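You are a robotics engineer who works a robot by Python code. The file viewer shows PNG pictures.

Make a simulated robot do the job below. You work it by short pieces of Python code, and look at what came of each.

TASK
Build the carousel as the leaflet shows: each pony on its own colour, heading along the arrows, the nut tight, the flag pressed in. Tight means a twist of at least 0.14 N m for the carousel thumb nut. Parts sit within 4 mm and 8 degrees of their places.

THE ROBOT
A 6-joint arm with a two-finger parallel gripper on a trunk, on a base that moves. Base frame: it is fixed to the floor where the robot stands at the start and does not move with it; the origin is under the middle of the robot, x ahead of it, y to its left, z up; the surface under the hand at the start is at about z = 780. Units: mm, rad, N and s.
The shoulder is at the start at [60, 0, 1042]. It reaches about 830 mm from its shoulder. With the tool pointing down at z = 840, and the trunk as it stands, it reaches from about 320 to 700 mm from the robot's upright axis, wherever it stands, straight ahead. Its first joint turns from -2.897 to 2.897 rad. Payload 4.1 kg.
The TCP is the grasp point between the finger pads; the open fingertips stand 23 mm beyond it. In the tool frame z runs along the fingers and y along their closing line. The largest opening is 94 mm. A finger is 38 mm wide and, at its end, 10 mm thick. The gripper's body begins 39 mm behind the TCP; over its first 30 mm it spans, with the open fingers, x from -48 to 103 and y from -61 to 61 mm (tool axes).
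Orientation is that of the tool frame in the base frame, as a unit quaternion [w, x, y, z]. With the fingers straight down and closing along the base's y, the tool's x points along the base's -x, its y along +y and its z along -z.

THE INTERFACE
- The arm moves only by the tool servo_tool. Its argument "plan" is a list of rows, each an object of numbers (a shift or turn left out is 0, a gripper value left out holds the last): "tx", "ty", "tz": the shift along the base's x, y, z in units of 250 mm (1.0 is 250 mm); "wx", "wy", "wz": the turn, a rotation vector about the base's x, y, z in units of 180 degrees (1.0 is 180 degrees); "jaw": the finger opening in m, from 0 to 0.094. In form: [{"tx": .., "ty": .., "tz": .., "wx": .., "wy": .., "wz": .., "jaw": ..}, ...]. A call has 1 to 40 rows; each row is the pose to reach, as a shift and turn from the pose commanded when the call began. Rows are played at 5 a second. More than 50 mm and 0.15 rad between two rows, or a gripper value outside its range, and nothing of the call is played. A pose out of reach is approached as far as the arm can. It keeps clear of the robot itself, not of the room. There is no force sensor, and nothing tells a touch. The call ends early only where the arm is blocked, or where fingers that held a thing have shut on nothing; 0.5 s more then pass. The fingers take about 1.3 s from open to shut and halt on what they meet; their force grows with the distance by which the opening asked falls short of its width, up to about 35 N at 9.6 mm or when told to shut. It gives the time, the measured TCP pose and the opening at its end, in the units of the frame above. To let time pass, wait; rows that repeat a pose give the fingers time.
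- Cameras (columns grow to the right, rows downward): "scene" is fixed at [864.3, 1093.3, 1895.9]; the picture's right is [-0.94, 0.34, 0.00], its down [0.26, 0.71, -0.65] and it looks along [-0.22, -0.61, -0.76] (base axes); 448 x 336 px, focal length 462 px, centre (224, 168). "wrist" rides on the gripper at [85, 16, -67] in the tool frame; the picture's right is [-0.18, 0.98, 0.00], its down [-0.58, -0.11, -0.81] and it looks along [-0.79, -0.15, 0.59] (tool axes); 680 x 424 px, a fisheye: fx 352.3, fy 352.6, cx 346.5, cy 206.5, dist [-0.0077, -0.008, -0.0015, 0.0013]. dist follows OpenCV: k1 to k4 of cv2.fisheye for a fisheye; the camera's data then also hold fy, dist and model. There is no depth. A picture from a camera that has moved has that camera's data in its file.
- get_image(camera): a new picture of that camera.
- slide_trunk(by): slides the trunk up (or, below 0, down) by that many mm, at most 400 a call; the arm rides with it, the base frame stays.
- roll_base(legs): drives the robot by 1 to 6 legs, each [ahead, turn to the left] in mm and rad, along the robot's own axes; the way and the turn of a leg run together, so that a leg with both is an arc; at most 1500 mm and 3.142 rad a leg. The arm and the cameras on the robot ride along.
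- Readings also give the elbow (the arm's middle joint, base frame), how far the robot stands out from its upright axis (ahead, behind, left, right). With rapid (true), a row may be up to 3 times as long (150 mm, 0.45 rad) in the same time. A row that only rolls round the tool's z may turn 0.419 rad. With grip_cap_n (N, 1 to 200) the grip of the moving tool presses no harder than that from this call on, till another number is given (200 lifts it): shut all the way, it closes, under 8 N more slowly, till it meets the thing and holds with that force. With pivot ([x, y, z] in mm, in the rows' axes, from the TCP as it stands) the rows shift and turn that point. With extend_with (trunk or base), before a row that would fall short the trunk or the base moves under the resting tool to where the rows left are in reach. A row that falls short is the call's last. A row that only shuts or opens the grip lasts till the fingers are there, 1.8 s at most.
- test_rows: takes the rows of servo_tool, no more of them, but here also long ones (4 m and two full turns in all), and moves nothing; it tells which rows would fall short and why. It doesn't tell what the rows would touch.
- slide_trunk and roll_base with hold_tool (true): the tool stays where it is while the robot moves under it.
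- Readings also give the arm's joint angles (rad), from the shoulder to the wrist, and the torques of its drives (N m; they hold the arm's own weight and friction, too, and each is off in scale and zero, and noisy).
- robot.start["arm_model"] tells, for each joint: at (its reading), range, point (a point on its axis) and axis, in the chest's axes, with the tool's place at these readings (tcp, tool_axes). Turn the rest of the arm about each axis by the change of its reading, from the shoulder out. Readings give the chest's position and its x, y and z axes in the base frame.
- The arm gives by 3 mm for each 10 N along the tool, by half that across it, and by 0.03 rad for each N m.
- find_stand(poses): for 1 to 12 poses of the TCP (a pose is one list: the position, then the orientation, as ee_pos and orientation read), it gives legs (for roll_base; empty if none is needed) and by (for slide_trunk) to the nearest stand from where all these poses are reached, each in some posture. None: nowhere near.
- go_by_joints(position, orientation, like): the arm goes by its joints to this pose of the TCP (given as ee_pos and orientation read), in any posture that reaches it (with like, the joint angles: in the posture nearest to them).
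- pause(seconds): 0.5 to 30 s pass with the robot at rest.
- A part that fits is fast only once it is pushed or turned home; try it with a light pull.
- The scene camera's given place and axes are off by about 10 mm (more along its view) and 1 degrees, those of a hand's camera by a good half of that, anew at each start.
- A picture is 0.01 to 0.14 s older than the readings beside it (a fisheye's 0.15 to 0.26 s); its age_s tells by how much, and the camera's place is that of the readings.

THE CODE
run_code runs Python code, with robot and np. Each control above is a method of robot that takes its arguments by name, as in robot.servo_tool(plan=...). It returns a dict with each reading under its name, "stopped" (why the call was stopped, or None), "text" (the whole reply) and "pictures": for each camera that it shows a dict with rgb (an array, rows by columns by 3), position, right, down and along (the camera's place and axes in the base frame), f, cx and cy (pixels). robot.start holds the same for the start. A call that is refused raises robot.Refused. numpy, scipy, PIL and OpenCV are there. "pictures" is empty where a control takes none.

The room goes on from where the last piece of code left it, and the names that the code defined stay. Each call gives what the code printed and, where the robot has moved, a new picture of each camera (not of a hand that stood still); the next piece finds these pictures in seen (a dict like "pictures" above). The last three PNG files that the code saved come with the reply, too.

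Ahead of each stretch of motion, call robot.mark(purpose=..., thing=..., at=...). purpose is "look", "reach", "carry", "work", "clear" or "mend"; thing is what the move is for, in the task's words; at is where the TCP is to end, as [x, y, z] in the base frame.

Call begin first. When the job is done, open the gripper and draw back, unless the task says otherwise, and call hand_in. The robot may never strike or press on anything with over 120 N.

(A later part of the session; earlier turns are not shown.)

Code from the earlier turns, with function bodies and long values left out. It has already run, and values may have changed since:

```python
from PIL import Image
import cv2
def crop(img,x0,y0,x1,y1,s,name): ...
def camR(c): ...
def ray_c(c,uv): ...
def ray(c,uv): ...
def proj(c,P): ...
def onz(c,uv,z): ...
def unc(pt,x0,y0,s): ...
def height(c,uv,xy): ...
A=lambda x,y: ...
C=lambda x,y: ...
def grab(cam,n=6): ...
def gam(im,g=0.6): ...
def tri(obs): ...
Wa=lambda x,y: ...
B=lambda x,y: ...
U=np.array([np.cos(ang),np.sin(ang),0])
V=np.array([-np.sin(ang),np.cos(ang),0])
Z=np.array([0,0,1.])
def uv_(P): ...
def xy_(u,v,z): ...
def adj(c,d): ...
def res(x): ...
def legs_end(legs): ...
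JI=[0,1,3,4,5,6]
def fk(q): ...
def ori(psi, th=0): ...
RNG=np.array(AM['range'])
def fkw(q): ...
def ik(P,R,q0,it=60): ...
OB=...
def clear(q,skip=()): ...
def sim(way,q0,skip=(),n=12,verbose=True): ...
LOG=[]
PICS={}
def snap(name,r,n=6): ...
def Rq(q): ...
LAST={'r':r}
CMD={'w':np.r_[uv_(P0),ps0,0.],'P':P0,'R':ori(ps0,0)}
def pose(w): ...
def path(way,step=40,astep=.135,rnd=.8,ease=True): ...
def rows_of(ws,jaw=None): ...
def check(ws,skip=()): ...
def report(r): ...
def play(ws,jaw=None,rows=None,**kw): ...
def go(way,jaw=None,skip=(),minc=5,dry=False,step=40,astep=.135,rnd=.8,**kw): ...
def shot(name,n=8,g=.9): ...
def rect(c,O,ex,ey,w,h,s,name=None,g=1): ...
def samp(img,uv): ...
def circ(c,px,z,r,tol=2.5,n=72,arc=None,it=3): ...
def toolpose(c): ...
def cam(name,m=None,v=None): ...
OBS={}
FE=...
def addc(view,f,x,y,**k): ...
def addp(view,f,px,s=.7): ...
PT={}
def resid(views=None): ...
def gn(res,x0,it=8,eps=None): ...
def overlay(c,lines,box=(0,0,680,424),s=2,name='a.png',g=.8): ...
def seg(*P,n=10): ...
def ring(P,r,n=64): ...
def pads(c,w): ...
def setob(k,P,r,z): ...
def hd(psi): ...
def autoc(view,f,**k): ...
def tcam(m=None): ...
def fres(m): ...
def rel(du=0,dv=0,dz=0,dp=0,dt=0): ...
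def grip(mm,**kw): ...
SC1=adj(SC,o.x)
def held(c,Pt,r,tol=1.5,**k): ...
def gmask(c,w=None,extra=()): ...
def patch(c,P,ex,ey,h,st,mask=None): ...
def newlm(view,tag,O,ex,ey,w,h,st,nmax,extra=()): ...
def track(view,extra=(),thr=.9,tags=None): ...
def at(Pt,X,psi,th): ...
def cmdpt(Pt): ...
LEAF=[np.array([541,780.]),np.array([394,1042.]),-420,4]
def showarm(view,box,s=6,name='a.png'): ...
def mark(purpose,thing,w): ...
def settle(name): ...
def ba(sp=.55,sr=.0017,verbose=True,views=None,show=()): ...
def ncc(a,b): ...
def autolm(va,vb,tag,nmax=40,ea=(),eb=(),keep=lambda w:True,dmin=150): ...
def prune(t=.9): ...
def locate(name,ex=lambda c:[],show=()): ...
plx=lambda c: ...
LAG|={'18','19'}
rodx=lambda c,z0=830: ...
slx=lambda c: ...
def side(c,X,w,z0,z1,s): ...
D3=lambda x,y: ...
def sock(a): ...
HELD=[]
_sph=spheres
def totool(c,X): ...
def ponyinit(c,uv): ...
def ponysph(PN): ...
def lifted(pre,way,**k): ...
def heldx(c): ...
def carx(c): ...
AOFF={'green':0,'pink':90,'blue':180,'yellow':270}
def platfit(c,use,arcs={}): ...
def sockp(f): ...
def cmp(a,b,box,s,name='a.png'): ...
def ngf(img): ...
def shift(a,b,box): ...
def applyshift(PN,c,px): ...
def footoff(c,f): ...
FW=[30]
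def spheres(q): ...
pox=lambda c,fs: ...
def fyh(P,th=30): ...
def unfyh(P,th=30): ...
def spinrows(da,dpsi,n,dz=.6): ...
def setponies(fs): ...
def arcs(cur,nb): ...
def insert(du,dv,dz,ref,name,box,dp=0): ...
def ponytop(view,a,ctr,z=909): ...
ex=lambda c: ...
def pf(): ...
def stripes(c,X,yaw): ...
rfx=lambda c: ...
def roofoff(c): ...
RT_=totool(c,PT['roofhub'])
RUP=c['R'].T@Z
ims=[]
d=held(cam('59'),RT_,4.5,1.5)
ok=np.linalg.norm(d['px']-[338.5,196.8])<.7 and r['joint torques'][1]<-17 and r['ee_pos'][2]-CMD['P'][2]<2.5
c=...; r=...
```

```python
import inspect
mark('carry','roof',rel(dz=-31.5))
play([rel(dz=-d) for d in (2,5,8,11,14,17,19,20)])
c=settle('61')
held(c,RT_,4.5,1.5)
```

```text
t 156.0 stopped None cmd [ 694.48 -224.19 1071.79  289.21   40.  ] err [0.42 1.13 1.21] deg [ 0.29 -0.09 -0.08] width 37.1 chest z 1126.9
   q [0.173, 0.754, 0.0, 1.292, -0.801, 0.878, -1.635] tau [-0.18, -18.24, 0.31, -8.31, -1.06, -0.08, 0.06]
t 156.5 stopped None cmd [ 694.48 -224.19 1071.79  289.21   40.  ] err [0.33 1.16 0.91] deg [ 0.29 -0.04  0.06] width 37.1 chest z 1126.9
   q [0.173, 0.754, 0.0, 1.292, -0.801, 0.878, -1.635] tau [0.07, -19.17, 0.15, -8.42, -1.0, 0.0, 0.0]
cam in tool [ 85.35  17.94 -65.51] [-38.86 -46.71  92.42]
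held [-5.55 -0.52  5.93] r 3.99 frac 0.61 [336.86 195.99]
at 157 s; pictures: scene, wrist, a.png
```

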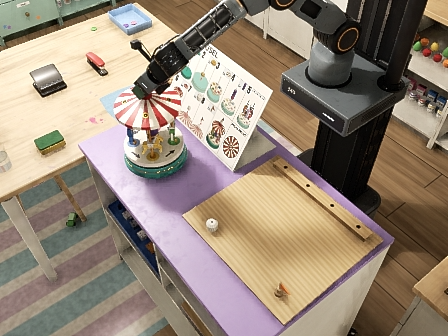

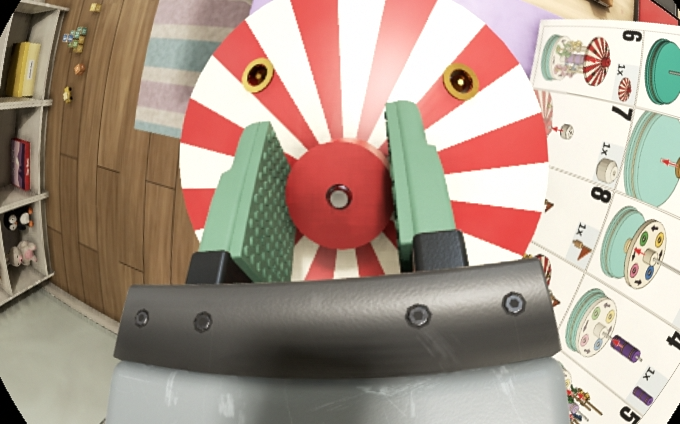

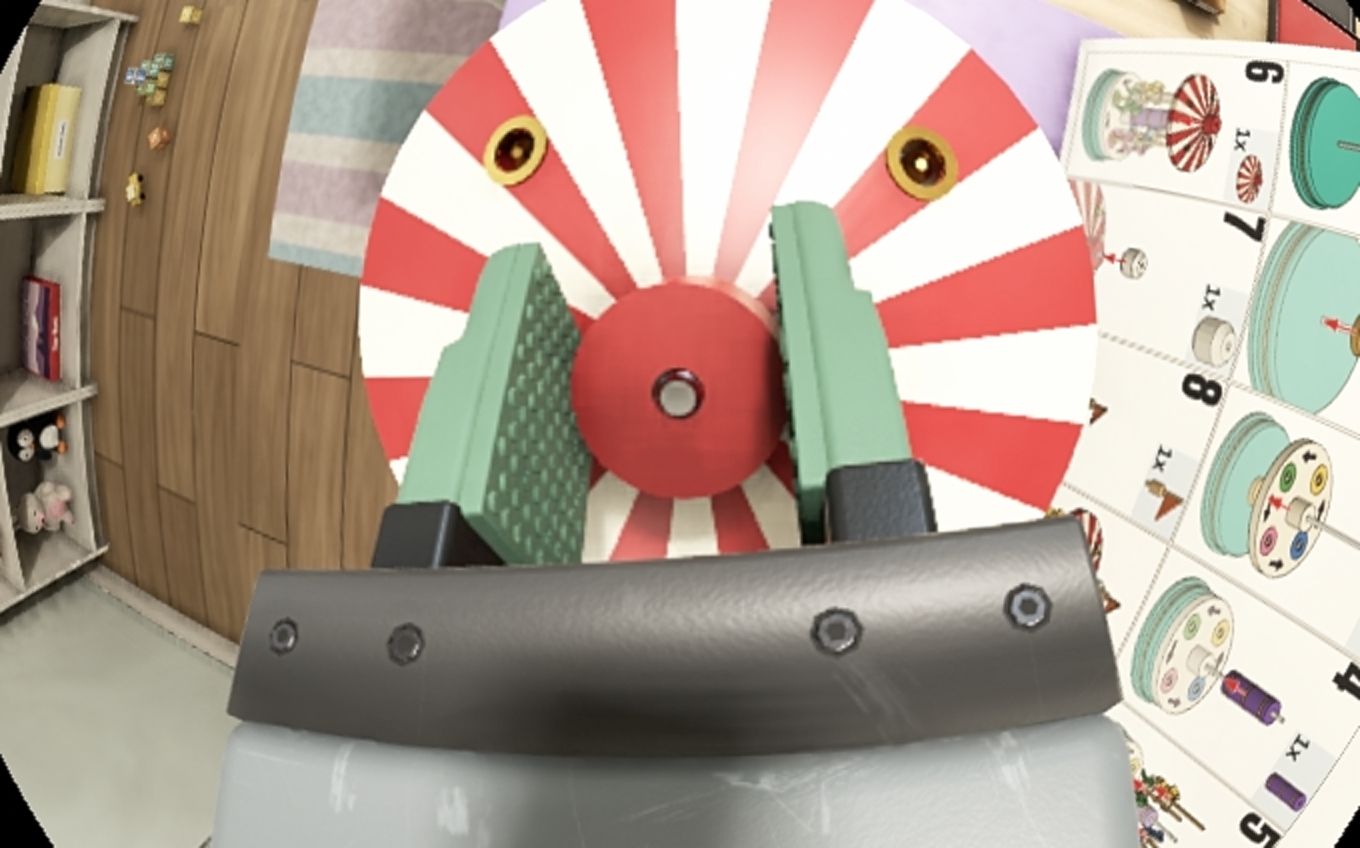

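```python
play([rel(dz=-d) for d in (2,4.5,7,9,11,12,12.7)])
c=settle('62')
print(shift('61','62',(420,40,500,120)))
```

```text
t 158.1 stopped None cmd [ 694.48 -224.19 1059.09  289.21   40.  ] err [0.   0.54 1.01] deg [0.21 0.04 0.03] width 37.1 chest z 1126.9
   q [0.173, 0.77, 0.0, 1.3, -0.817, 0.86, -1.613] tau [0.11, -19.23, 0.36, -8.39, -1.01, -0.02, -0.03]
t 158.6 stopped None cmd [ 694.48 -224.19 1059.09  289.21   40.  ] err [0.   0.54 1.01] deg [ 0.29 -0.04  0.06] width 37.1 chest z 1126.9
   q [0.173, 0.77, 0.0, 1.3, -0.817, 0.86, -1.613] tau [0.35, -18.92, -0.01, -8.52, -1.06, -0.01, 0.02]
cam in tool [ 85.84  16.7  -65.75] [-38.81 -46.81  92.38]
(array([-0.01,  0.02]), np.float32(0.8363303))
at 159 s; pictures: scene, wrist, a.png
```

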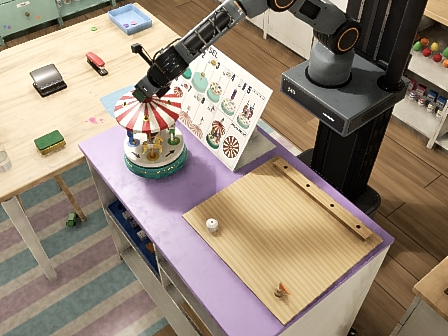

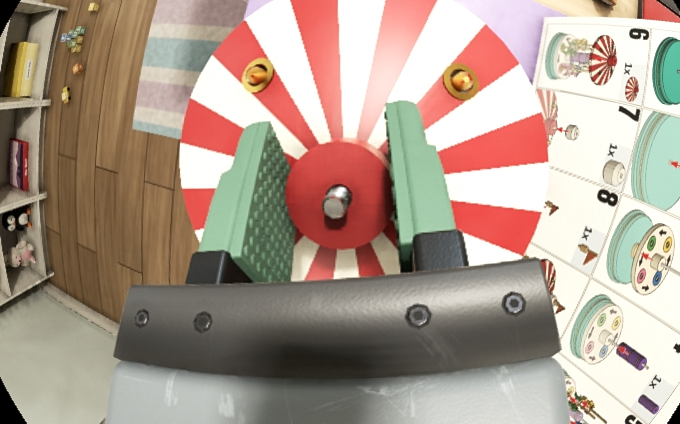

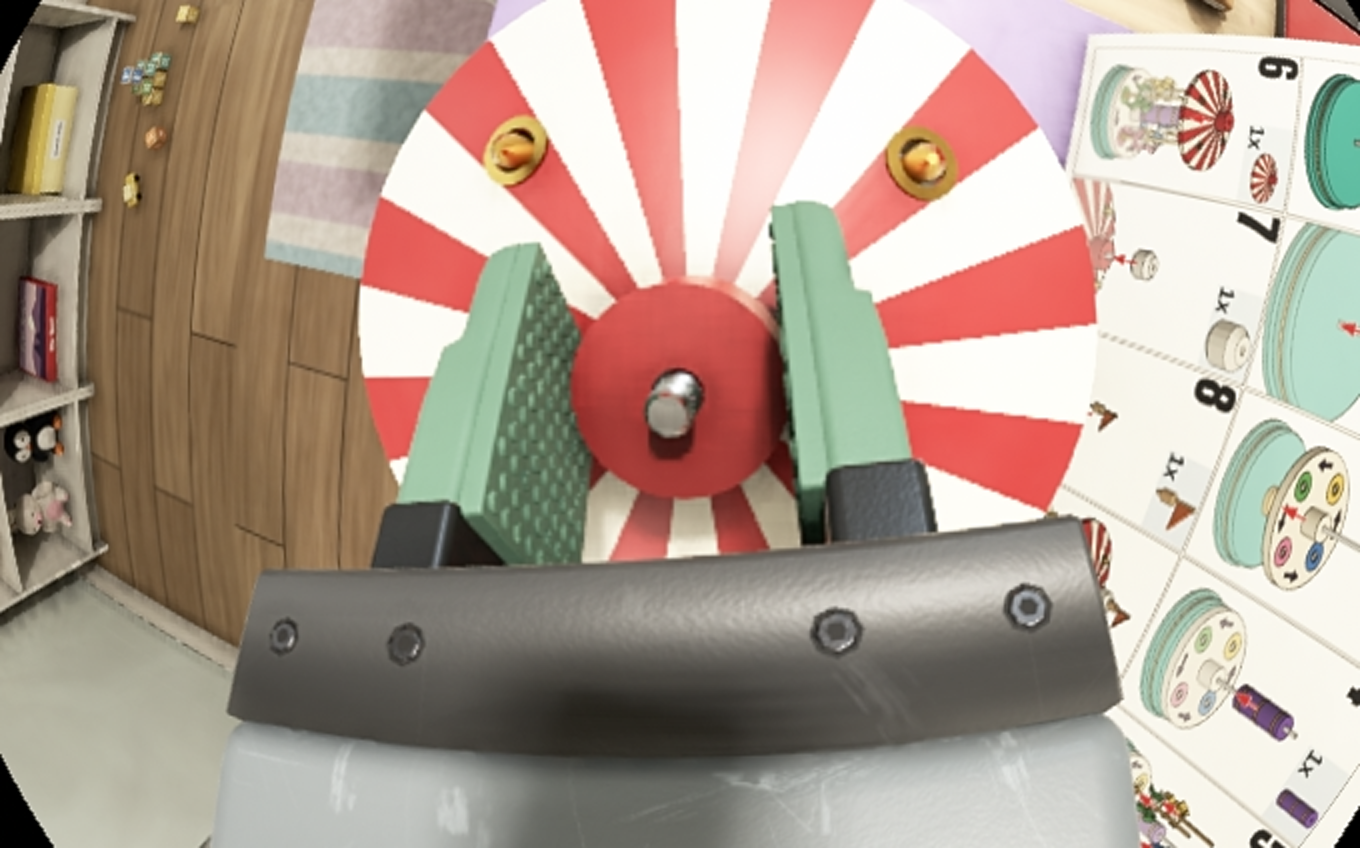

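```python
play([rel(dz=-d) for d in (1,2)])
c=locate('63',rfx)
print(shift('62','63',(420,40,500,120)))
```

```text
t 159.3 stopped None cmd [ 694.48 -224.19 1057.09  289.21   40.  ] err [-0.91  0.65  1.71] deg [ 0.29 -0.04  0.06] width 37.1 chest z 1126.9
   q [0.175, 0.771, 0.0, 1.304, -0.819, 0.857, -1.609] tau [1.38, -17.95, 0.16, -7.81, -1.11, 0.23, 0.05]
t 159.8 stopped None cmd [ 694.48 -224.19 1057.09  289.21   40.  ] err [-0.79  0.71  1.51] deg [ 0.29 -0.04  0.06] width 37.1 chest z 1126.9
   q [0.175, 0.771, 0.0, 1.302, -0.817, 0.857, -1.609] tau [1.87, -18.57, 0.23, -7.78, -1.19, 0.29, 0.01]
cam in tool [ 85.85  17.16 -66.13] [-38.79 -46.72  92.49]
63 tracked 31 ['L0', 'L2', 'L3', 'L5', 'L7', 'L10', 'L11', 'L12', 'L13', 'L14', 'M1', 'M9', 'F0', 'F4', 'F6', 'G2', 'G4', 'A0', 'A1', 'A2', 'A5', 'A7', 'A8', 'A14', 'A15', 'A19', 'A20', 'A21', 'A23', 'A24', 'A25']
chi2 276.2 dof 1441 mount [ 2.13  4.74 -1.88] [ 0.34 -0.09 -0.34] sd [0.32 0.21 0.43] [0.04 0.03 0.04]
58 [ 0.19  0.22 -0.53] [-0.05 -0.04 -0.04] n 33 maxres 0.26
60 [-0.32 -0.12  0.52] [-0.04  0.02 -0.04] n 32 maxres 0.16
63 [ 0.44  0.15 -0.15] [-0.03 -0.03 -0.01] n 31 maxres 0.34
pruned []
chi2 276.2 dof 1441 mount [ 2.13  4.74 -1.88] [ 0.34 -0.09 -0.34] sd [0.32 0.21 0.43] [0.04 0.03 0.04]
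58 [ 0.19  0.22 -0.53] [-0.05 -0.04 -0.04] n 33 maxres 0.26
60 [-0.32 -0.12  0.52] [-0.04  0.02 -0.04] n 32 maxres 0.16
63 [ 0.44  0.15 -0.15] [-0.03 -0.03 -0.01] n 31 maxres 0.34
actual-cmd [-0.78 -0.09  1.45] [ 0.23 -0.06  0.02]
(array([ 0.12, -0.14]), np.float32(0.9761653))
at 160 s; pictures: scene, wrist, a.png
```

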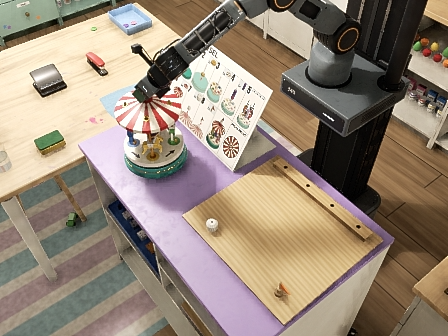

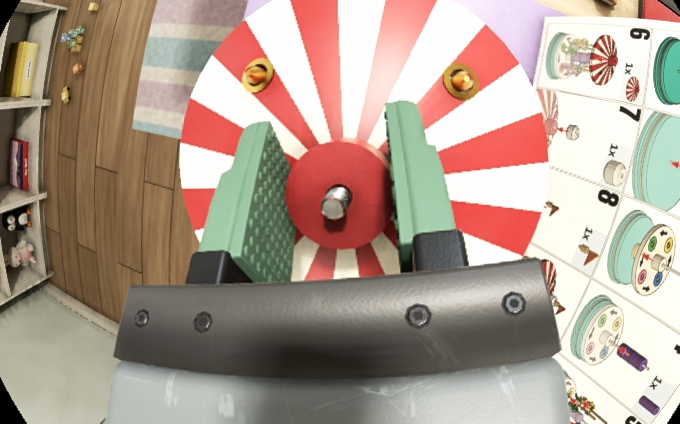

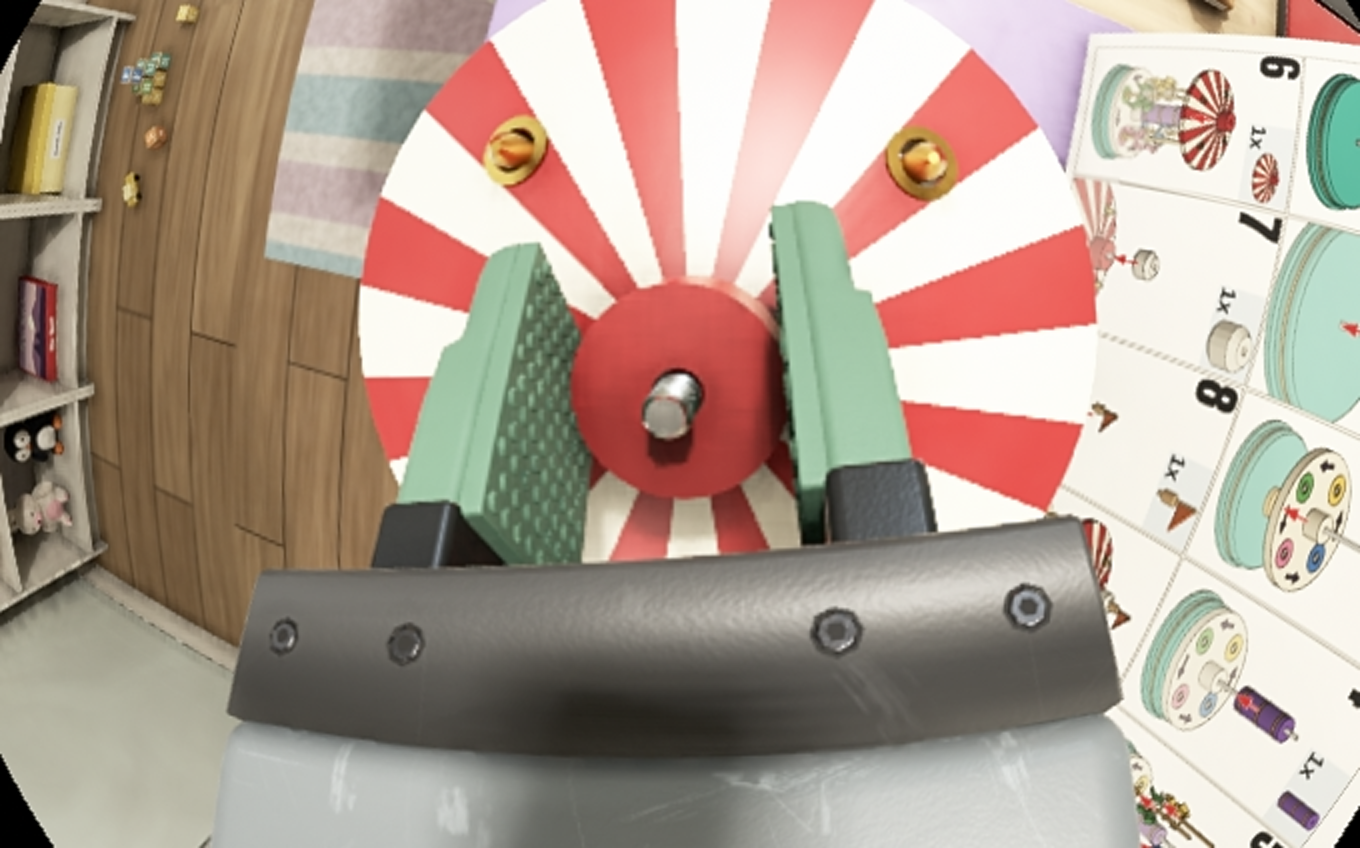

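```python
mark('clear','roof',CMD['w'])
grip(62); HELD[:]=[]; FW[0]=62
shot('64'); 
print(shift('63','64',(420,40,500,120)),shift('63','64',(230,45,290,110)),shift('63','64',(560,30,660,140)))
c=cam('63')
print('hub top',uv_(c['P']+c['R']@RT_))
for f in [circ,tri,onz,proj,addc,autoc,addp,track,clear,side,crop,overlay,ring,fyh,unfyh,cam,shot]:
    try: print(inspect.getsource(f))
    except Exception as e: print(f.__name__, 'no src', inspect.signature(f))
print({k:(uv_(v[0]),v[1],v[2]) for k,v in OB.items()})
print(FE['nut'],uv_(PT['nut']))
```

```text
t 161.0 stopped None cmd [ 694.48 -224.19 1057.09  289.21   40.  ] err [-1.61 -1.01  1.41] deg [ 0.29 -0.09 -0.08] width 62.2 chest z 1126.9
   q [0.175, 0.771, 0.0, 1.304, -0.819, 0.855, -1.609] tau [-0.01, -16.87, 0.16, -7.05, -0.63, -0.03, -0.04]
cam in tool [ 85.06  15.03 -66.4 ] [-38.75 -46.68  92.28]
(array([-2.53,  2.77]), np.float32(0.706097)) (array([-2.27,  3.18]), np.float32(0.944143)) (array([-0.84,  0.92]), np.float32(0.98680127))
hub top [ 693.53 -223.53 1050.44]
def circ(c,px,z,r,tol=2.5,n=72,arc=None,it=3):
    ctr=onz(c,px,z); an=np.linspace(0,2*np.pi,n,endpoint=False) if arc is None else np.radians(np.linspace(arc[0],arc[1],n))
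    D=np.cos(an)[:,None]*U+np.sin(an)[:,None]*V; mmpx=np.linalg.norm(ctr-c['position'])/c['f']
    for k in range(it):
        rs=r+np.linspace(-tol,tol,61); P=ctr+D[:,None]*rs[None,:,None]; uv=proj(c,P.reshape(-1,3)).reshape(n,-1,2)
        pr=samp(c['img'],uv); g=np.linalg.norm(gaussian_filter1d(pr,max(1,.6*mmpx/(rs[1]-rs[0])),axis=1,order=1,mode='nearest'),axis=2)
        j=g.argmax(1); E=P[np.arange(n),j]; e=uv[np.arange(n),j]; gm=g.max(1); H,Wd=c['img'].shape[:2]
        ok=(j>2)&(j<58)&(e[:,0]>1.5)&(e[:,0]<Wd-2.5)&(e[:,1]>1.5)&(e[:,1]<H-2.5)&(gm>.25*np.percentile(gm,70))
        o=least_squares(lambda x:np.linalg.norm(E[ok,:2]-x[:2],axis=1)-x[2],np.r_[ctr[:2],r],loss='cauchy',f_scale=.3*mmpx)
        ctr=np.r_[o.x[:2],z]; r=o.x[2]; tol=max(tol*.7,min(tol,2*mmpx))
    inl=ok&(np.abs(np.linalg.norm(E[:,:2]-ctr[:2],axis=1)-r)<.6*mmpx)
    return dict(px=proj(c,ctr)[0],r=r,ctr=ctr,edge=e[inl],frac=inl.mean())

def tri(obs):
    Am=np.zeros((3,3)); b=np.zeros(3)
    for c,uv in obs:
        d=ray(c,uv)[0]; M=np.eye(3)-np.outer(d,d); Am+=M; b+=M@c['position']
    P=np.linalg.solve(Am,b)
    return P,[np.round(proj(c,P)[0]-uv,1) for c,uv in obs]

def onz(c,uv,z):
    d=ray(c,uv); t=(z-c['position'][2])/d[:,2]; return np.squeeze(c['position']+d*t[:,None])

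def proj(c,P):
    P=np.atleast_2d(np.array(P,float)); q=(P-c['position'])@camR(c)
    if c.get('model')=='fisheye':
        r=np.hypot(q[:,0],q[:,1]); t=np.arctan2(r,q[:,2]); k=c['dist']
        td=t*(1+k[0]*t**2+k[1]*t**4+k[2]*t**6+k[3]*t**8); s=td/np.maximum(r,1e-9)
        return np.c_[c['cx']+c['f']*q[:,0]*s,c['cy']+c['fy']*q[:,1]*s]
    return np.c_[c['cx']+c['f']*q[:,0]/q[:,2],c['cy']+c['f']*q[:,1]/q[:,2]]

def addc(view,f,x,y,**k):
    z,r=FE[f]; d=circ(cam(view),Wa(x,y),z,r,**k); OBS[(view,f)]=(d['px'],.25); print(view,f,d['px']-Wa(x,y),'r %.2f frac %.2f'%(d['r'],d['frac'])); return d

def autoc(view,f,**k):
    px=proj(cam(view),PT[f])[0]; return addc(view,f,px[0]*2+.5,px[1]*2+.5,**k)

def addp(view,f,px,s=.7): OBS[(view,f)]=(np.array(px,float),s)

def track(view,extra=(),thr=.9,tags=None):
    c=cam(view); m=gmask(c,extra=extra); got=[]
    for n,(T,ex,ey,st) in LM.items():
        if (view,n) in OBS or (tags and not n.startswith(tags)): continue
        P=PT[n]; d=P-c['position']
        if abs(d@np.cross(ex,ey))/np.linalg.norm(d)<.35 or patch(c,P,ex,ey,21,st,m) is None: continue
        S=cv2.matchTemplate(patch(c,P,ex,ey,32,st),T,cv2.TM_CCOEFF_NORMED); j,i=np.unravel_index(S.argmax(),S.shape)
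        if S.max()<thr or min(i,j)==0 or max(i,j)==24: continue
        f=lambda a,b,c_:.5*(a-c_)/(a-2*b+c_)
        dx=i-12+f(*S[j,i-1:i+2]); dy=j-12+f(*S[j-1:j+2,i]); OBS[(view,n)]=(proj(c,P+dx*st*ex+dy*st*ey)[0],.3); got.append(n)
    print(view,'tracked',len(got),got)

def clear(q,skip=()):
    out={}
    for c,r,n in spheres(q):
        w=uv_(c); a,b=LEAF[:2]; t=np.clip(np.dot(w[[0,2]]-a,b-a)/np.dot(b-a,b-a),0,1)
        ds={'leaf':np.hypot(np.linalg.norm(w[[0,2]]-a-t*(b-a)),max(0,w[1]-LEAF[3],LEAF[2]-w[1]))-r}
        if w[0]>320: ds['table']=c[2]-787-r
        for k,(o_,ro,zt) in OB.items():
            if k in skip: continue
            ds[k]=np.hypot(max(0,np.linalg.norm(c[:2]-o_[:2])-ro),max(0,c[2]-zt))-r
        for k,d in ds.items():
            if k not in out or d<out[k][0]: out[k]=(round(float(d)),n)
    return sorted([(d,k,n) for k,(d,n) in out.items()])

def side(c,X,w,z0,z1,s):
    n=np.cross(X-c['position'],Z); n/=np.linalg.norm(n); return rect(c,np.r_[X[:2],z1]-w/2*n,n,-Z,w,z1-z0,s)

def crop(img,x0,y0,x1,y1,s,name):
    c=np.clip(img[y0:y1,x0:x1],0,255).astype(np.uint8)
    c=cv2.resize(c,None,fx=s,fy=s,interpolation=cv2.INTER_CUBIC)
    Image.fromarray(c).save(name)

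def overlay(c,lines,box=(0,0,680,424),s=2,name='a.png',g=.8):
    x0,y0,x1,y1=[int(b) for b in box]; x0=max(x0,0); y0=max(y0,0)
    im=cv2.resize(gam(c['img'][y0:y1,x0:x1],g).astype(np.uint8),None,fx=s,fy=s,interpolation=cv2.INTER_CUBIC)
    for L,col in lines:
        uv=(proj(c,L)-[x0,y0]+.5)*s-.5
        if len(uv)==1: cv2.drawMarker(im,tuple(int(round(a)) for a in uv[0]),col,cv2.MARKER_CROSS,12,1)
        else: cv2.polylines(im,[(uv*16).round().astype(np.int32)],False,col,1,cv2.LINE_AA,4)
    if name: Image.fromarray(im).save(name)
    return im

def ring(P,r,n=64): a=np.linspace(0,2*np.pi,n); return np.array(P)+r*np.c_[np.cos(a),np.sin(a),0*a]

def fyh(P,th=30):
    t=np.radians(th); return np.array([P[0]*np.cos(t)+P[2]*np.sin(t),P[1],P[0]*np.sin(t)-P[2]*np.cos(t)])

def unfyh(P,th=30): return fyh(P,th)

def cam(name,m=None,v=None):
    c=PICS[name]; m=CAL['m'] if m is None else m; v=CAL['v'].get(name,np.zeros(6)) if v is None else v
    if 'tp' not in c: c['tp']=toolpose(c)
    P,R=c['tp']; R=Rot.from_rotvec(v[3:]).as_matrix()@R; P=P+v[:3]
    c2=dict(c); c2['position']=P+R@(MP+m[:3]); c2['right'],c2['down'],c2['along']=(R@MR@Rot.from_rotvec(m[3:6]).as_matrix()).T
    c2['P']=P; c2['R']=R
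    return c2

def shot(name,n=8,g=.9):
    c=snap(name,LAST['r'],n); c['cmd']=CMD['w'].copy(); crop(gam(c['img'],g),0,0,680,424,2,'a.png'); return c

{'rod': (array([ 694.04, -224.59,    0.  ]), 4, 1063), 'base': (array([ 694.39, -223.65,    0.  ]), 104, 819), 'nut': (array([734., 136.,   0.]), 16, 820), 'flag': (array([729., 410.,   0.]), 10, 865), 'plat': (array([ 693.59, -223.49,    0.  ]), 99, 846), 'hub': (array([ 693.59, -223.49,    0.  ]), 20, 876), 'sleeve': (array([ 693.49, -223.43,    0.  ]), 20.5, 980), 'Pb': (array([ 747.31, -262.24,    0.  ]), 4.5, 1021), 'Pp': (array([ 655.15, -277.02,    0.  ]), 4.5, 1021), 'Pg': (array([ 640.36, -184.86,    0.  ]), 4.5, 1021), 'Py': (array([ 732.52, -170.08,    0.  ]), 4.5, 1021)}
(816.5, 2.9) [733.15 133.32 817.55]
at 161 s; pictures: scene, wrist, a.png
```

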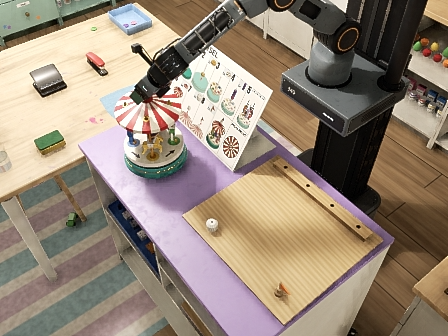

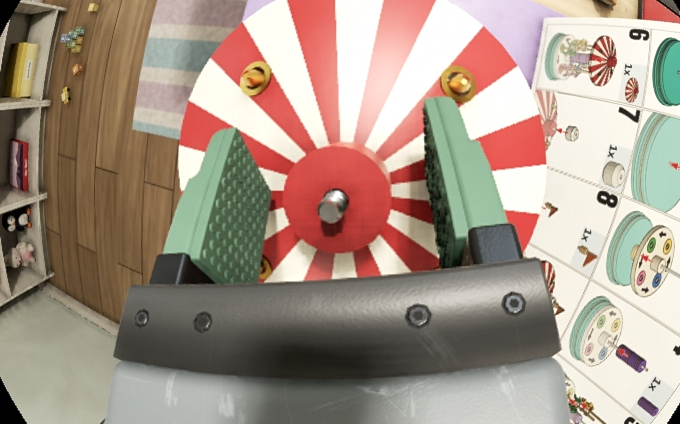

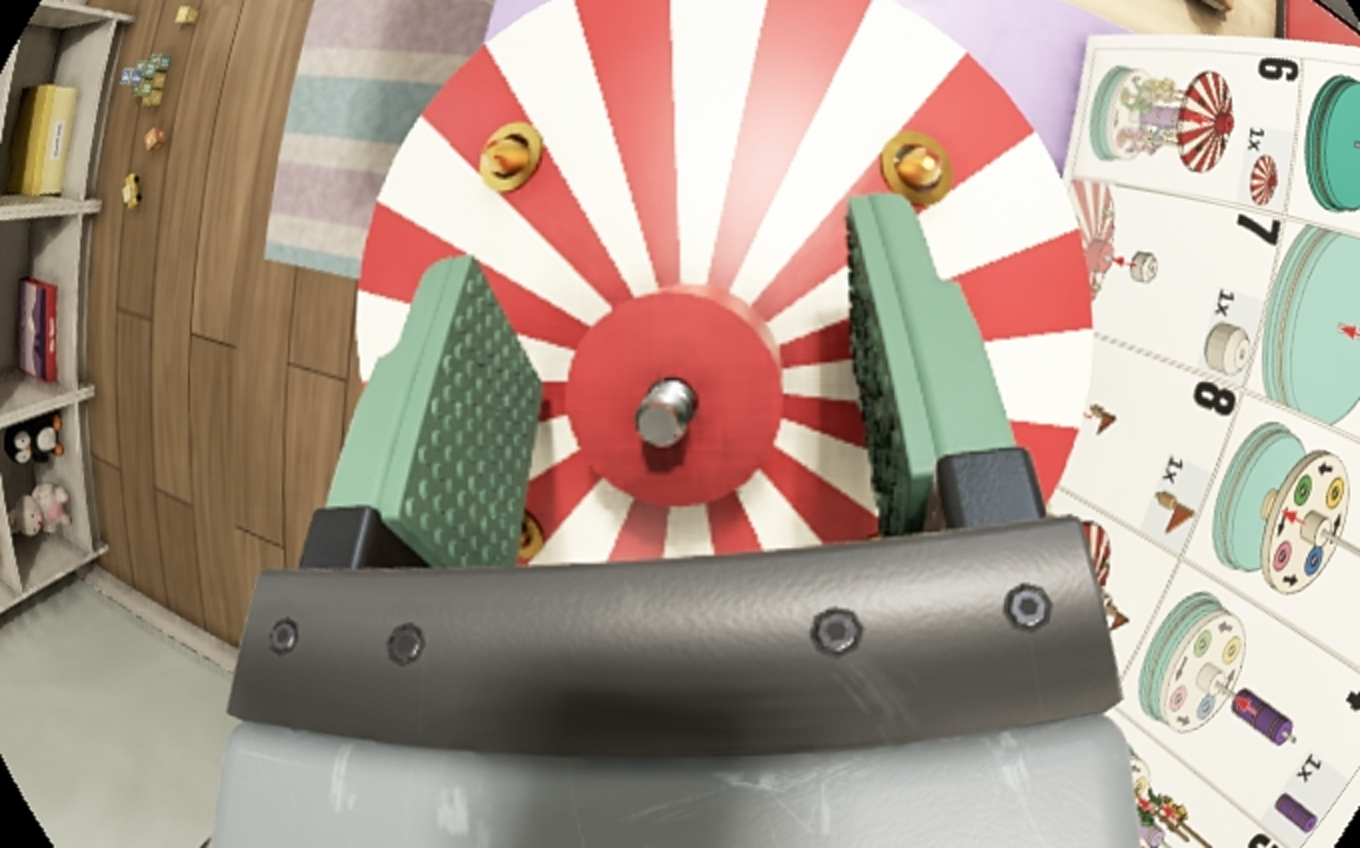

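```python
c=cam('64'); track('64',rfx(c),thr=.92); ba(); prune(); ba(); c=cam('64'); print(uv_(c['P'])-CMD['w'][:3])
d=circ(c,Wa(661,421),1064.5,3.4,1.0); print(uv_(d['ctr']),d['r'],d['frac'])
d=circ(c,Wa(673,399),1050,19,1.5); print(uv_(d['ctr']),d['r'],d['frac'])
c3=cam('63'); d=circ(c3,Wa(680,392),1050.4,19,1.5); print(uv_(d['ctr']),d['r'],d['frac'])
ims=[]
for n in PICS:
    if n.startswith('s_'): continue
    try: cc=cam(n)
    except Exception as e: continue
    if cc.get('model')!='fisheye': continue
    p=proj(cc,PT['nut'])[0]; dist=np.linalg.norm(PT['nut']-cc['position'])
    if 10<p[0]<670 and 10<p[1]<414 and dist<450:
        dd=(PT['nut']-cc['position'])/dist
        print(n,p,round(dist),'elev',round(np.degrees(np.arcsin(-dd[2]))))
        X=PT['nut']-10*Z; ex=np.cross(dd,Z); ex/=np.linalg.norm(ex); ey=np.cross(dd,ex)
        im=np.ascontiguousarray(np.clip(rect(cc,X-35*ex-35*ey,ex,ey,70,70,3),0,255).astype(np.uint8)); cv2.putText(im,n,(3,18),0,.6,(0,0,255),2); ims.append(im)
while len(ims)%6: ims.append(ims[0]*0)
Image.fromarray(np.vstack([np.hstack(ims[i:i+6]) for i in range(0,len(ims),6)])).save('a.png')
```

```text
64 tracked 31 ['L0', 'L2', 'L3', 'L5', 'L7', 'L10', 'L11', 'L12', 'L13', 'L14', 'M1', 'M9', 'F0', 'F4', 'F6', 'G2', 'G4', 'A0', 'A1', 'A2', 'A5', 'A7', 'A8', 'A14', 'A15', 'A19', 'A20', 'A21', 'A23', 'A24', 'A25']
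chi2 279.8 dof 1503 mount [ 2.13  4.75 -1.88] [ 0.34 -0.09 -0.34] sd [0.32 0.21 0.43] [0.04 0.03 0.04]
60 [-0.3  -0.11  0.51] [-0.04  0.02 -0.04] n 32 maxres 0.16
63 [ 0.47  0.16 -0.16] [-0.02 -0.03 -0.01] n 31 maxres 0.33
64 [-0.34 -0.16  0.13] [-0.03 -0.01 -0.01] n 31 maxres 0.22
pruned []
chi2 279.8 dof 1503 mount [ 2.13  4.75 -1.88] [ 0.34 -0.09 -0.34] sd [0.32 0.21 0.43] [0.04 0.03 0.04]
60 [-0.3  -0.11  0.51] [-0.04  0.02 -0.04] n 32 maxres 0.16
63 [ 0.47  0.16 -0.16] [-0.02 -0.03 -0.01] n 31 maxres 0.33
64 [-0.34 -0.16  0.13] [-0.03 -0.01 -0.01] n 31 maxres 0.22
[-1.55 -1.43  1.48]
[ 692.78 -223.21 1064.5 ] 3.5484484921854134 0.7361111111111112
[ 693.49 -223.02 1050.  ] 19.079921017769998 0.7916666666666666
[ 693.54 -223.5  1050.4 ] 19.069944495858685 0.8333333333333334
4 [618.41 163.96] 280 elev 53
12 [163.93 120.11] 278 elev 45
13 [105.9   86.47] 234 elev 34
14 [103.02  83.75] 232 elev 33
21 [449.85  62.06] 235 elev 58
22 [485.08 100.29] 170 elev 62
35 [220.51 375.37] 446 elev 32
36 [218.87 374.14] 445 elev 32
39 [154.03 270.32] 447 elev 40
40 [151.86 276.63] 442 elev 39
45 [420.06 365.64] 446 elev 40
46 [420.46 370.62] 440 elev 39
48 [298.69 399.76] 440 elev 33
49 [298.34 400.13] 440 elev 33
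52 [443.3 362.1] 446 elev 40
53 [443.38 367.78] 440 elev 39
54 [441.26 368.38] 440 elev 39
at 161 s; pictures: a.png
```

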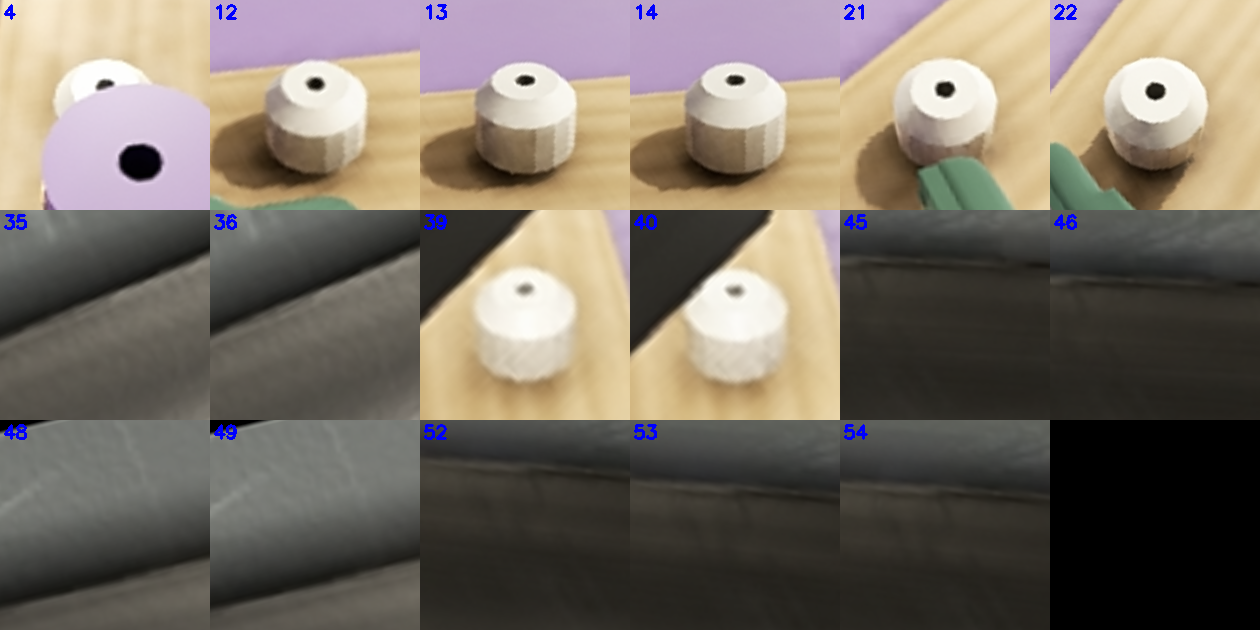

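```python
N=PT['nut'].copy()
def nutm(N,zb=None):
    zb=N[2]-31 if zb is None else zb
    return [(ring(np.r_[N[:2],zb],17),(255,0,0)),(ring(np.r_[N[:2],zb+22],17),(0,160,0)),(ring(N,11),(0,0,255)),(ring(N,3),(255,0,255))]
ims=[]
for n in ['12','14','22']:
    cc=cam(n); p=proj(cc,N-12*Z)[0]; ims.append(overlay(cc,nutm(N),(int(p[0])-50,int(p[1])-50,int(p[0])+50,int(p[1])+50),4.5,None))
Image.fromarray(np.hstack(ims)).save('a.png')
crop(gam(PICS['64']['img'],1.3),510,70,680,290,5,'b.png')
print(list(PICS.keys()))
print(LEAF)
```

```text
['0', 's_0', '1', 's_1', '2', 's_2', '3', 's_3', '4', 's_4', '5', 's_5', '6', 's_6', '7', 's_7', '8', 's_8', '9', 's_9', '10', 's_10', '11', 's_11', '12', 's_12', '13', 's_13', '14', 's_14', '15', 's_15', '16', 's_16', '17', 's_17', '18', 's_18', '19', 's_19', '20', 's_20', '21', 's_21', '22', 's_22', '23', 's_23', '24', 's_24', '25', 's_25', '26', 's_26', '27', 's_27', '28', 's_28', '29', 's_29', '30', 's_30', '31', 's_31', '32', 's_32', '33', 's_33', '34', 's_34', '35', 's_35', '36', 's_36', '37', 's_37', '38', 's_38', '39', 's_39', '40', 's_40', '41', 's_41', '42', 's_42', '43', 's_43', '44', 's_44', '45', 's_45', '46', 's_46', '47', 's_47', '48', 's_48', '49', 's_49', '50', 's_50', '51', 's_51', '52', 's_52', '53', 's_53', '54', 's_54', '55', 's_55', '56', 's_56', '57', 's_57', '58', 's_58', '59', 's_59', '60', 's_60', '61', 's_61', '62', 's_62', '63', 's_63', '64', 's_64']
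[array([541., 780.]), array([ 394., 1042.]), -420, 4]
at 161 s; pictures: a.png, b.png
```

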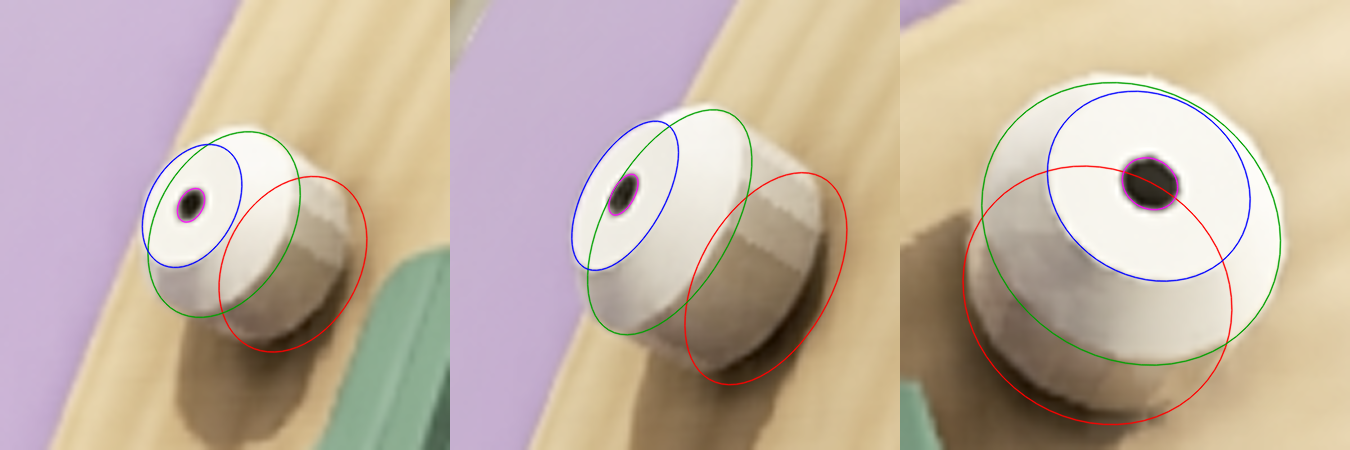

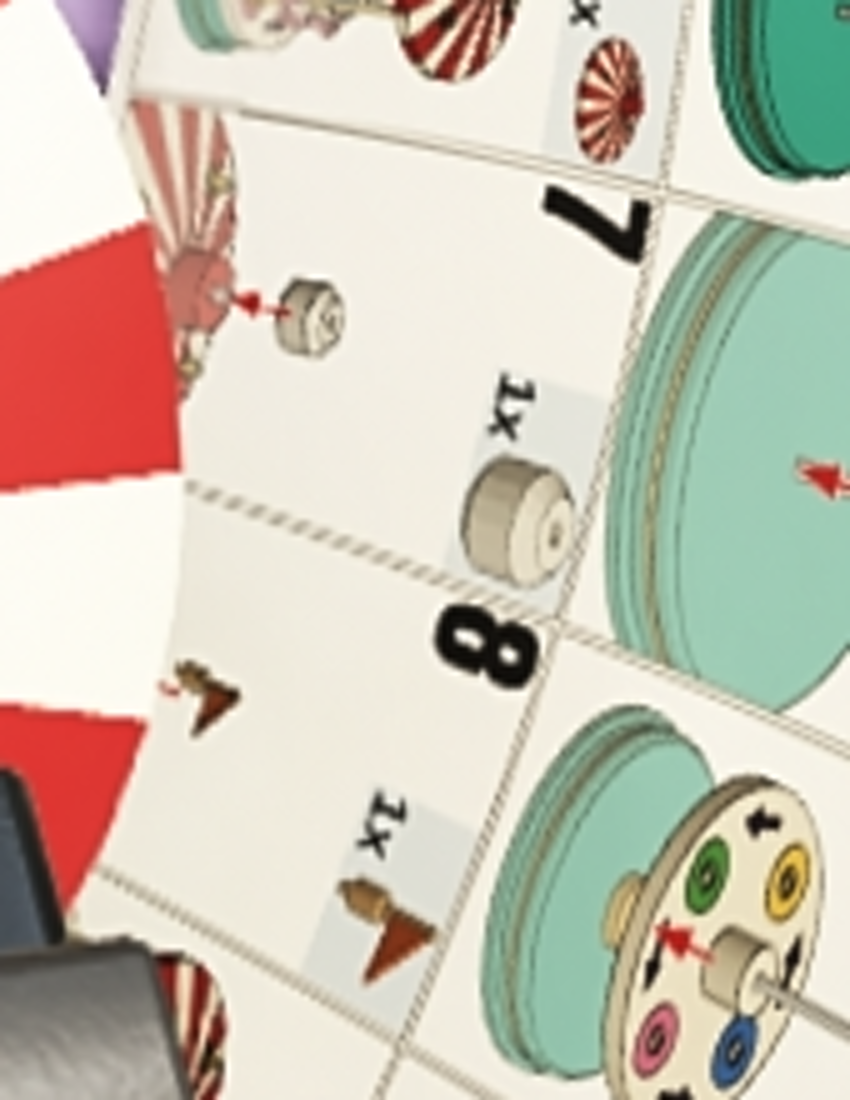

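```python
ROD=xy_(693.0,-223.2,1064.5)
setob('roof',ROD,104,994); setob('roof2',ROD,72,1010); setob('roof3',ROD,45,1022); setob('rhub',ROD,19.5,1051); setob('rod',ROD,4,1065); setob('nut',PT['nut'],17.6,818)
print(RNG)
q0=np.array(LAST['r']['joint angles'])
seq=[CMD['w'],rel(dz=55),(715,-60,1110,315,25),(725,90,1000,340,5),(733.2,133.3,865,345,0),(733.2,133.3,814,345,0),(733.2,133.3,900,345,0),(710,20,1110,335,0),(693,-223,1120,326,0),(693,-223,1078,326,0),(693,-223,1078,240,0),(693,-223,1078,160,0),(693,-223,1078,80,0),(693,-223,1078,0,0)]
q=sim(seq,q0,skip=())
print(LAST['r']['text'])
```

```text
[[-2.86  2.86]
 [-1.47  2.06]
 [ 0.    0.  ]
 [ 0.03  2.57]
 [-2.86  2.86]
 [-2.01  2.01]
 [-3.    3.  ]]
[ 694.48 -224.19 1112.09  289.21   40.  ] q [ 0.17  0.71  1.25 -0.76  0.94 -1.72] err 0 lim 1.06 q6 0.86 (11, 'rhub', 'finger') [(34, 'rod', 'finger'), (35, 'rhub', 'finger')]
[ 715.  -60. 1110.  315.   25.] q [-0.02  0.67  1.25 -0.38  0.95 -2.17] err 0 lim 0.83 q6 0.91 (30, 'rod', 'finger') [(95, 'roof', 'finger'), (97, 'roof2', 'finger')]
[ 725.   90. 1000.  340.    5.] q [-0.19  1.    0.95 -0.05  1.12 -2.6 ] err 0 lim 0.40 q6 0.95 (90, 'roof', 'finger') [(152, 'leaf', 'upper'), (157, 'nut', 'finger')]
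[733.2 133.3 865.  345.    0. ] q [-0.25  1.42  0.55  0.    1.17 -2.65] err 0 lim 0.35 q6 1.11 (29, 'nut', 'finger') [(29, 'nut', 'finger'), (53, 'leaf', 'elbow')]
[733.2 133.3 814.  345.    0. ] q [-0.25  1.64  0.27  0.    1.23 -2.65] err 0 lim 0.23 q6 1.17 (-5, 'leaf', 'elbow') [(-5, 'leaf', 'elbow'), (3, 'table', 'finger')]
[733.2 133.3 900.  345.    0. ] q [-0.25  1.33  0.61  0.    1.2  -2.65] err 0 lim 0.33 q6 1.17 (9, 'leaf', 'elbow') [(61, 'nut', 'finger'), (77, 'leaf', 'upper')]
[ 710.   20. 1110.  335.    0.] q [-0.07  0.87  0.85  0.    1.42 -2.65] err 0 lim 0.35 q6 1.19 (77, 'nut', 'finger') [(135, 'roof', 'finger'), (151, 'roof2', 'finger')]
[ 693. -223. 1120.  326.    0.] q [ 0.33  1.    0.58  0.    1.56 -2.9 ] err 0 lim 0.10 q6 1.41 (29, 'rod', 'finger') [(43, 'rod', 'finger'), (48, 'rhub', 'finger')]
[ 693. -223. 1078.  326.    0.] q [ 0.33  0.99  0.72  0.    1.43 -2.9 ] err 0 lim 0.10 q6 1.43 (13, 'rhub', 'finger') [(13, 'rhub', 'finger'), (27, 'rod', 'finger')]
[ 693. -223. 1078.  240.    0.] q [ 0.33  0.99  0.72  0.    1.43 -1.4 ] err 0 lim 0.24 q6 1.43 (13, 'rhub', 'finger') [(13, 'rhub', 'finger'), (27, 'rod', 'finger')]
[ 693. -223. 1078.  160.    0.] q [ 0.33  0.99  0.72  0.    1.43 -0.  ] err 0 lim 0.58 q6 1.43 (13, 'rhub', 'finger') [(13, 'rhub', 'finger'), (27, 'rod', 'finger')]
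[ 693. -223. 1078.   80.    0.] q [0.33 0.99 0.72 0.   1.43 1.39] err 0 lim 0.58 q6 1.43 (13, 'rhub', 'finger') [(13, 'rhub', 'finger'), (27, 'rod', 'finger')]
[ 693. -223. 1078.    0.    0.] q [0.33 0.99 0.72 0.   1.43 2.79] err 0 lim 0.21 q6 1.43 (13, 'rhub', 'finger') [(13, 'rhub', 'finger'), (27, 'rod', 'finger')]
clock: 161.0
ee_pos: [728.3, 19.0, 1058.5]
orientation: [0.146, 0.847, -0.408, 0.307]
width: 62.2
joint angles: [0.175, 0.771, 0.0, 1.304, -0.819, 0.855, -1.609]
joint torques: [-0.01, -16.87, 0.16, -7.05, -0.63, -0.03, -0.04]
elbow: [349.7, 60.9, 1325.2]
joints allow a turn about the tool's z of: [4.538, -1.396]
trunk travel left (down, up): [-557.0, 33.0]
robot x, y, heading: [50.3, 9.7, 0.32]
stands out: [696.0, 255.0, 296.0, 268.0]
chest position: [51.0, 7.9, 1126.9]
chest axes: [[0.949, 0.3152, 0.0], [-0.3152, 0.949, 0.0], [0.0, 0.0, 1.0]]
at 161 s; pictures: none, as the robot has not moved
```

```python
q1=np.array([-0.25,1.42,0,0.55,0,1.17,-2.65])
for z in (815,819):
  for th in (0,1,2,3,4,6):
    q,e=ik(xy_(733.2,133.3,z),ori(350,th),q1); P,R,pts,axs=fkw(q)
    print(z,th,q[JI],round(e,1),uv_(pts[3]),clear(q)[:3])
q=np.array(LAST['r']['joint angles'])
sc=dict(SC1); sc['img']=PICS['s_64']['img']
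L=[]
for cc,r,n in _sph(q):
    if n in('elbow','upper'):
        d=cc-sc['position']; d/=np.linalg.norm(d); e1=np.cross(d,Z); e1/=np.linalg.norm(e1); e2=np.cross(d,e1); a=np.linspace(0,2*np.pi,40)[:,None]
        L.append((cc+r*(np.cos(a)*e1+np.sin(a)*e2),(0,255,0)))
overlay(sc,L,(100,0,448,200),3.5,'a.png')
# earlier poses with the lowest elbow
for w,r in LOG:
    if 'elbow' in r and r['elbow'][2]<1215: print(w,uv_(np.array(r['elbow'])),r['clock'])
```

```text
815 0 [-0.25  1.63  0.29  0.    1.22 -2.74] 0.0 [ 412.47   59.34 1072.36] [(-3, 'leaf', 'elbow'), (4, 'table', 'finger'), (13, 'nut', 'finger')]
815 1 [-0.25  1.56  0.42 -0.01  1.14 -2.74] 0.0 [ 415.2    60.58 1093.11] [(4, 'table', 'finger'), (13, 'leaf', 'elbow'), (13, 'nut', 'finger')]
815 2 [-0.25  1.53  0.49 -0.02  1.09 -2.73] 0.0 [ 416.06   61.4  1104.6 ] [(3, 'table', 'finger'), (13, 'nut', 'finger'), (23, 'leaf', 'elbow')]
815 3 [-0.25  1.5   0.55 -0.02  1.05 -2.72] 0.0 [ 416.41   62.1  1113.51] [(3, 'table', 'finger'), (13, 'nut', 'finger'), (31, 'leaf', 'elbow')]
815 4 [-0.25  1.47  0.6  -0.03  1.01 -2.72] 0.0 [ 416.49   62.75 1120.98] [(3, 'table', 'finger'), (13, 'nut', 'finger'), (38, 'leaf', 'elbow')]
815 6 [-0.26  1.43  0.68 -0.05  0.93 -2.7 ] 0.0 [ 416.19   63.95 1133.3 ] [(3, 'table', 'finger'), (13, 'nut', 'finger'), (49, 'leaf', 'elbow')]
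819 0 [-0.25  1.6   0.34  0.    1.2  -2.74] 0.0 [ 414.09   59.72 1082.84] [(5, 'leaf', 'elbow'), (8, 'table', 'finger'), (13, 'nut', 'finger')]
819 1 [-0.25  1.54  0.44 -0.01  1.14 -2.74] 0.0 [ 415.75   60.71 1098.87] [(8, 'table', 'finger'), (13, 'nut', 'finger'), (18, 'leaf', 'elbow')]
819 2 [-0.25  1.51  0.51 -0.02  1.09 -2.73] 0.0 [ 416.36   61.47 1109.45] [(7, 'table', 'finger'), (13, 'nut', 'finger'), (27, 'leaf', 'elbow')]
819 3 [-0.25  1.48  0.56 -0.02  1.05 -2.72] 0.0 [ 416.57   62.14 1117.91] [(7, 'table', 'finger'), (13, 'nut', 'finger'), (35, 'leaf', 'elbow')]
819 4 [-0.25  1.46  0.61 -0.03  1.01 -2.72] 0.0 [ 416.54   62.76 1125.1 ] [(7, 'table', 'finger'), (13, 'nut', 'finger'), (41, 'leaf', 'elbow')]
819 6 [-0.26  1.42  0.69 -0.05  0.94 -2.7 ] 0.0 [ 416.09   63.92 1137.08] [(7, 'table', 'finger'), (13, 'nut', 'finger'), (52, 'leaf', 'elbow')]
[737.14 334.48 850.   370.    43.  ] [ 370.6   155.62 1160.1 ] 12.2
[738.34 333.78 818.   370.    43.  ] [ 376.11  157.38 1125.3 ] 13.2
[ 689.98 -215.01  852.74  300.     62.  ] [ 411.63  -53.26 1205.2 ] 26.1
[568.38 155.61 835.5  295.    62.  ] [ 350.12  179.84 1196.5 ] 31.3
[720.75 212.17 858.   335.    62.  ] [ 372.11  153.28 1179.7 ] 48.2
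[ 732.46 -169.93 1014.15  259.09   30.  ] [ 412.73  -47.18 1204.7 ] 131.9
[ 733.25 -170.15 1009.65  259.23   30.  ] [ 414.68  -45.85 1198.3 ] 133.3
[ 732.95 -169.8  1001.65  259.23   30.  ] [ 414.68  -45.85 1198.3 ] 134.8
[ 732.95 -169.8   993.15  259.23   30.  ] [ 416.97  -46.88 1192.5 ] 135.7
[572.75 369.63 905.   305.    40.  ] [ 310.45  227.52 1183.4 ] 141.5
[572.75 369.63 865.   305.    40.  ] [ 307.04  229.26 1148.7 ] 142.6
at 161 s; pictures: a.png
```

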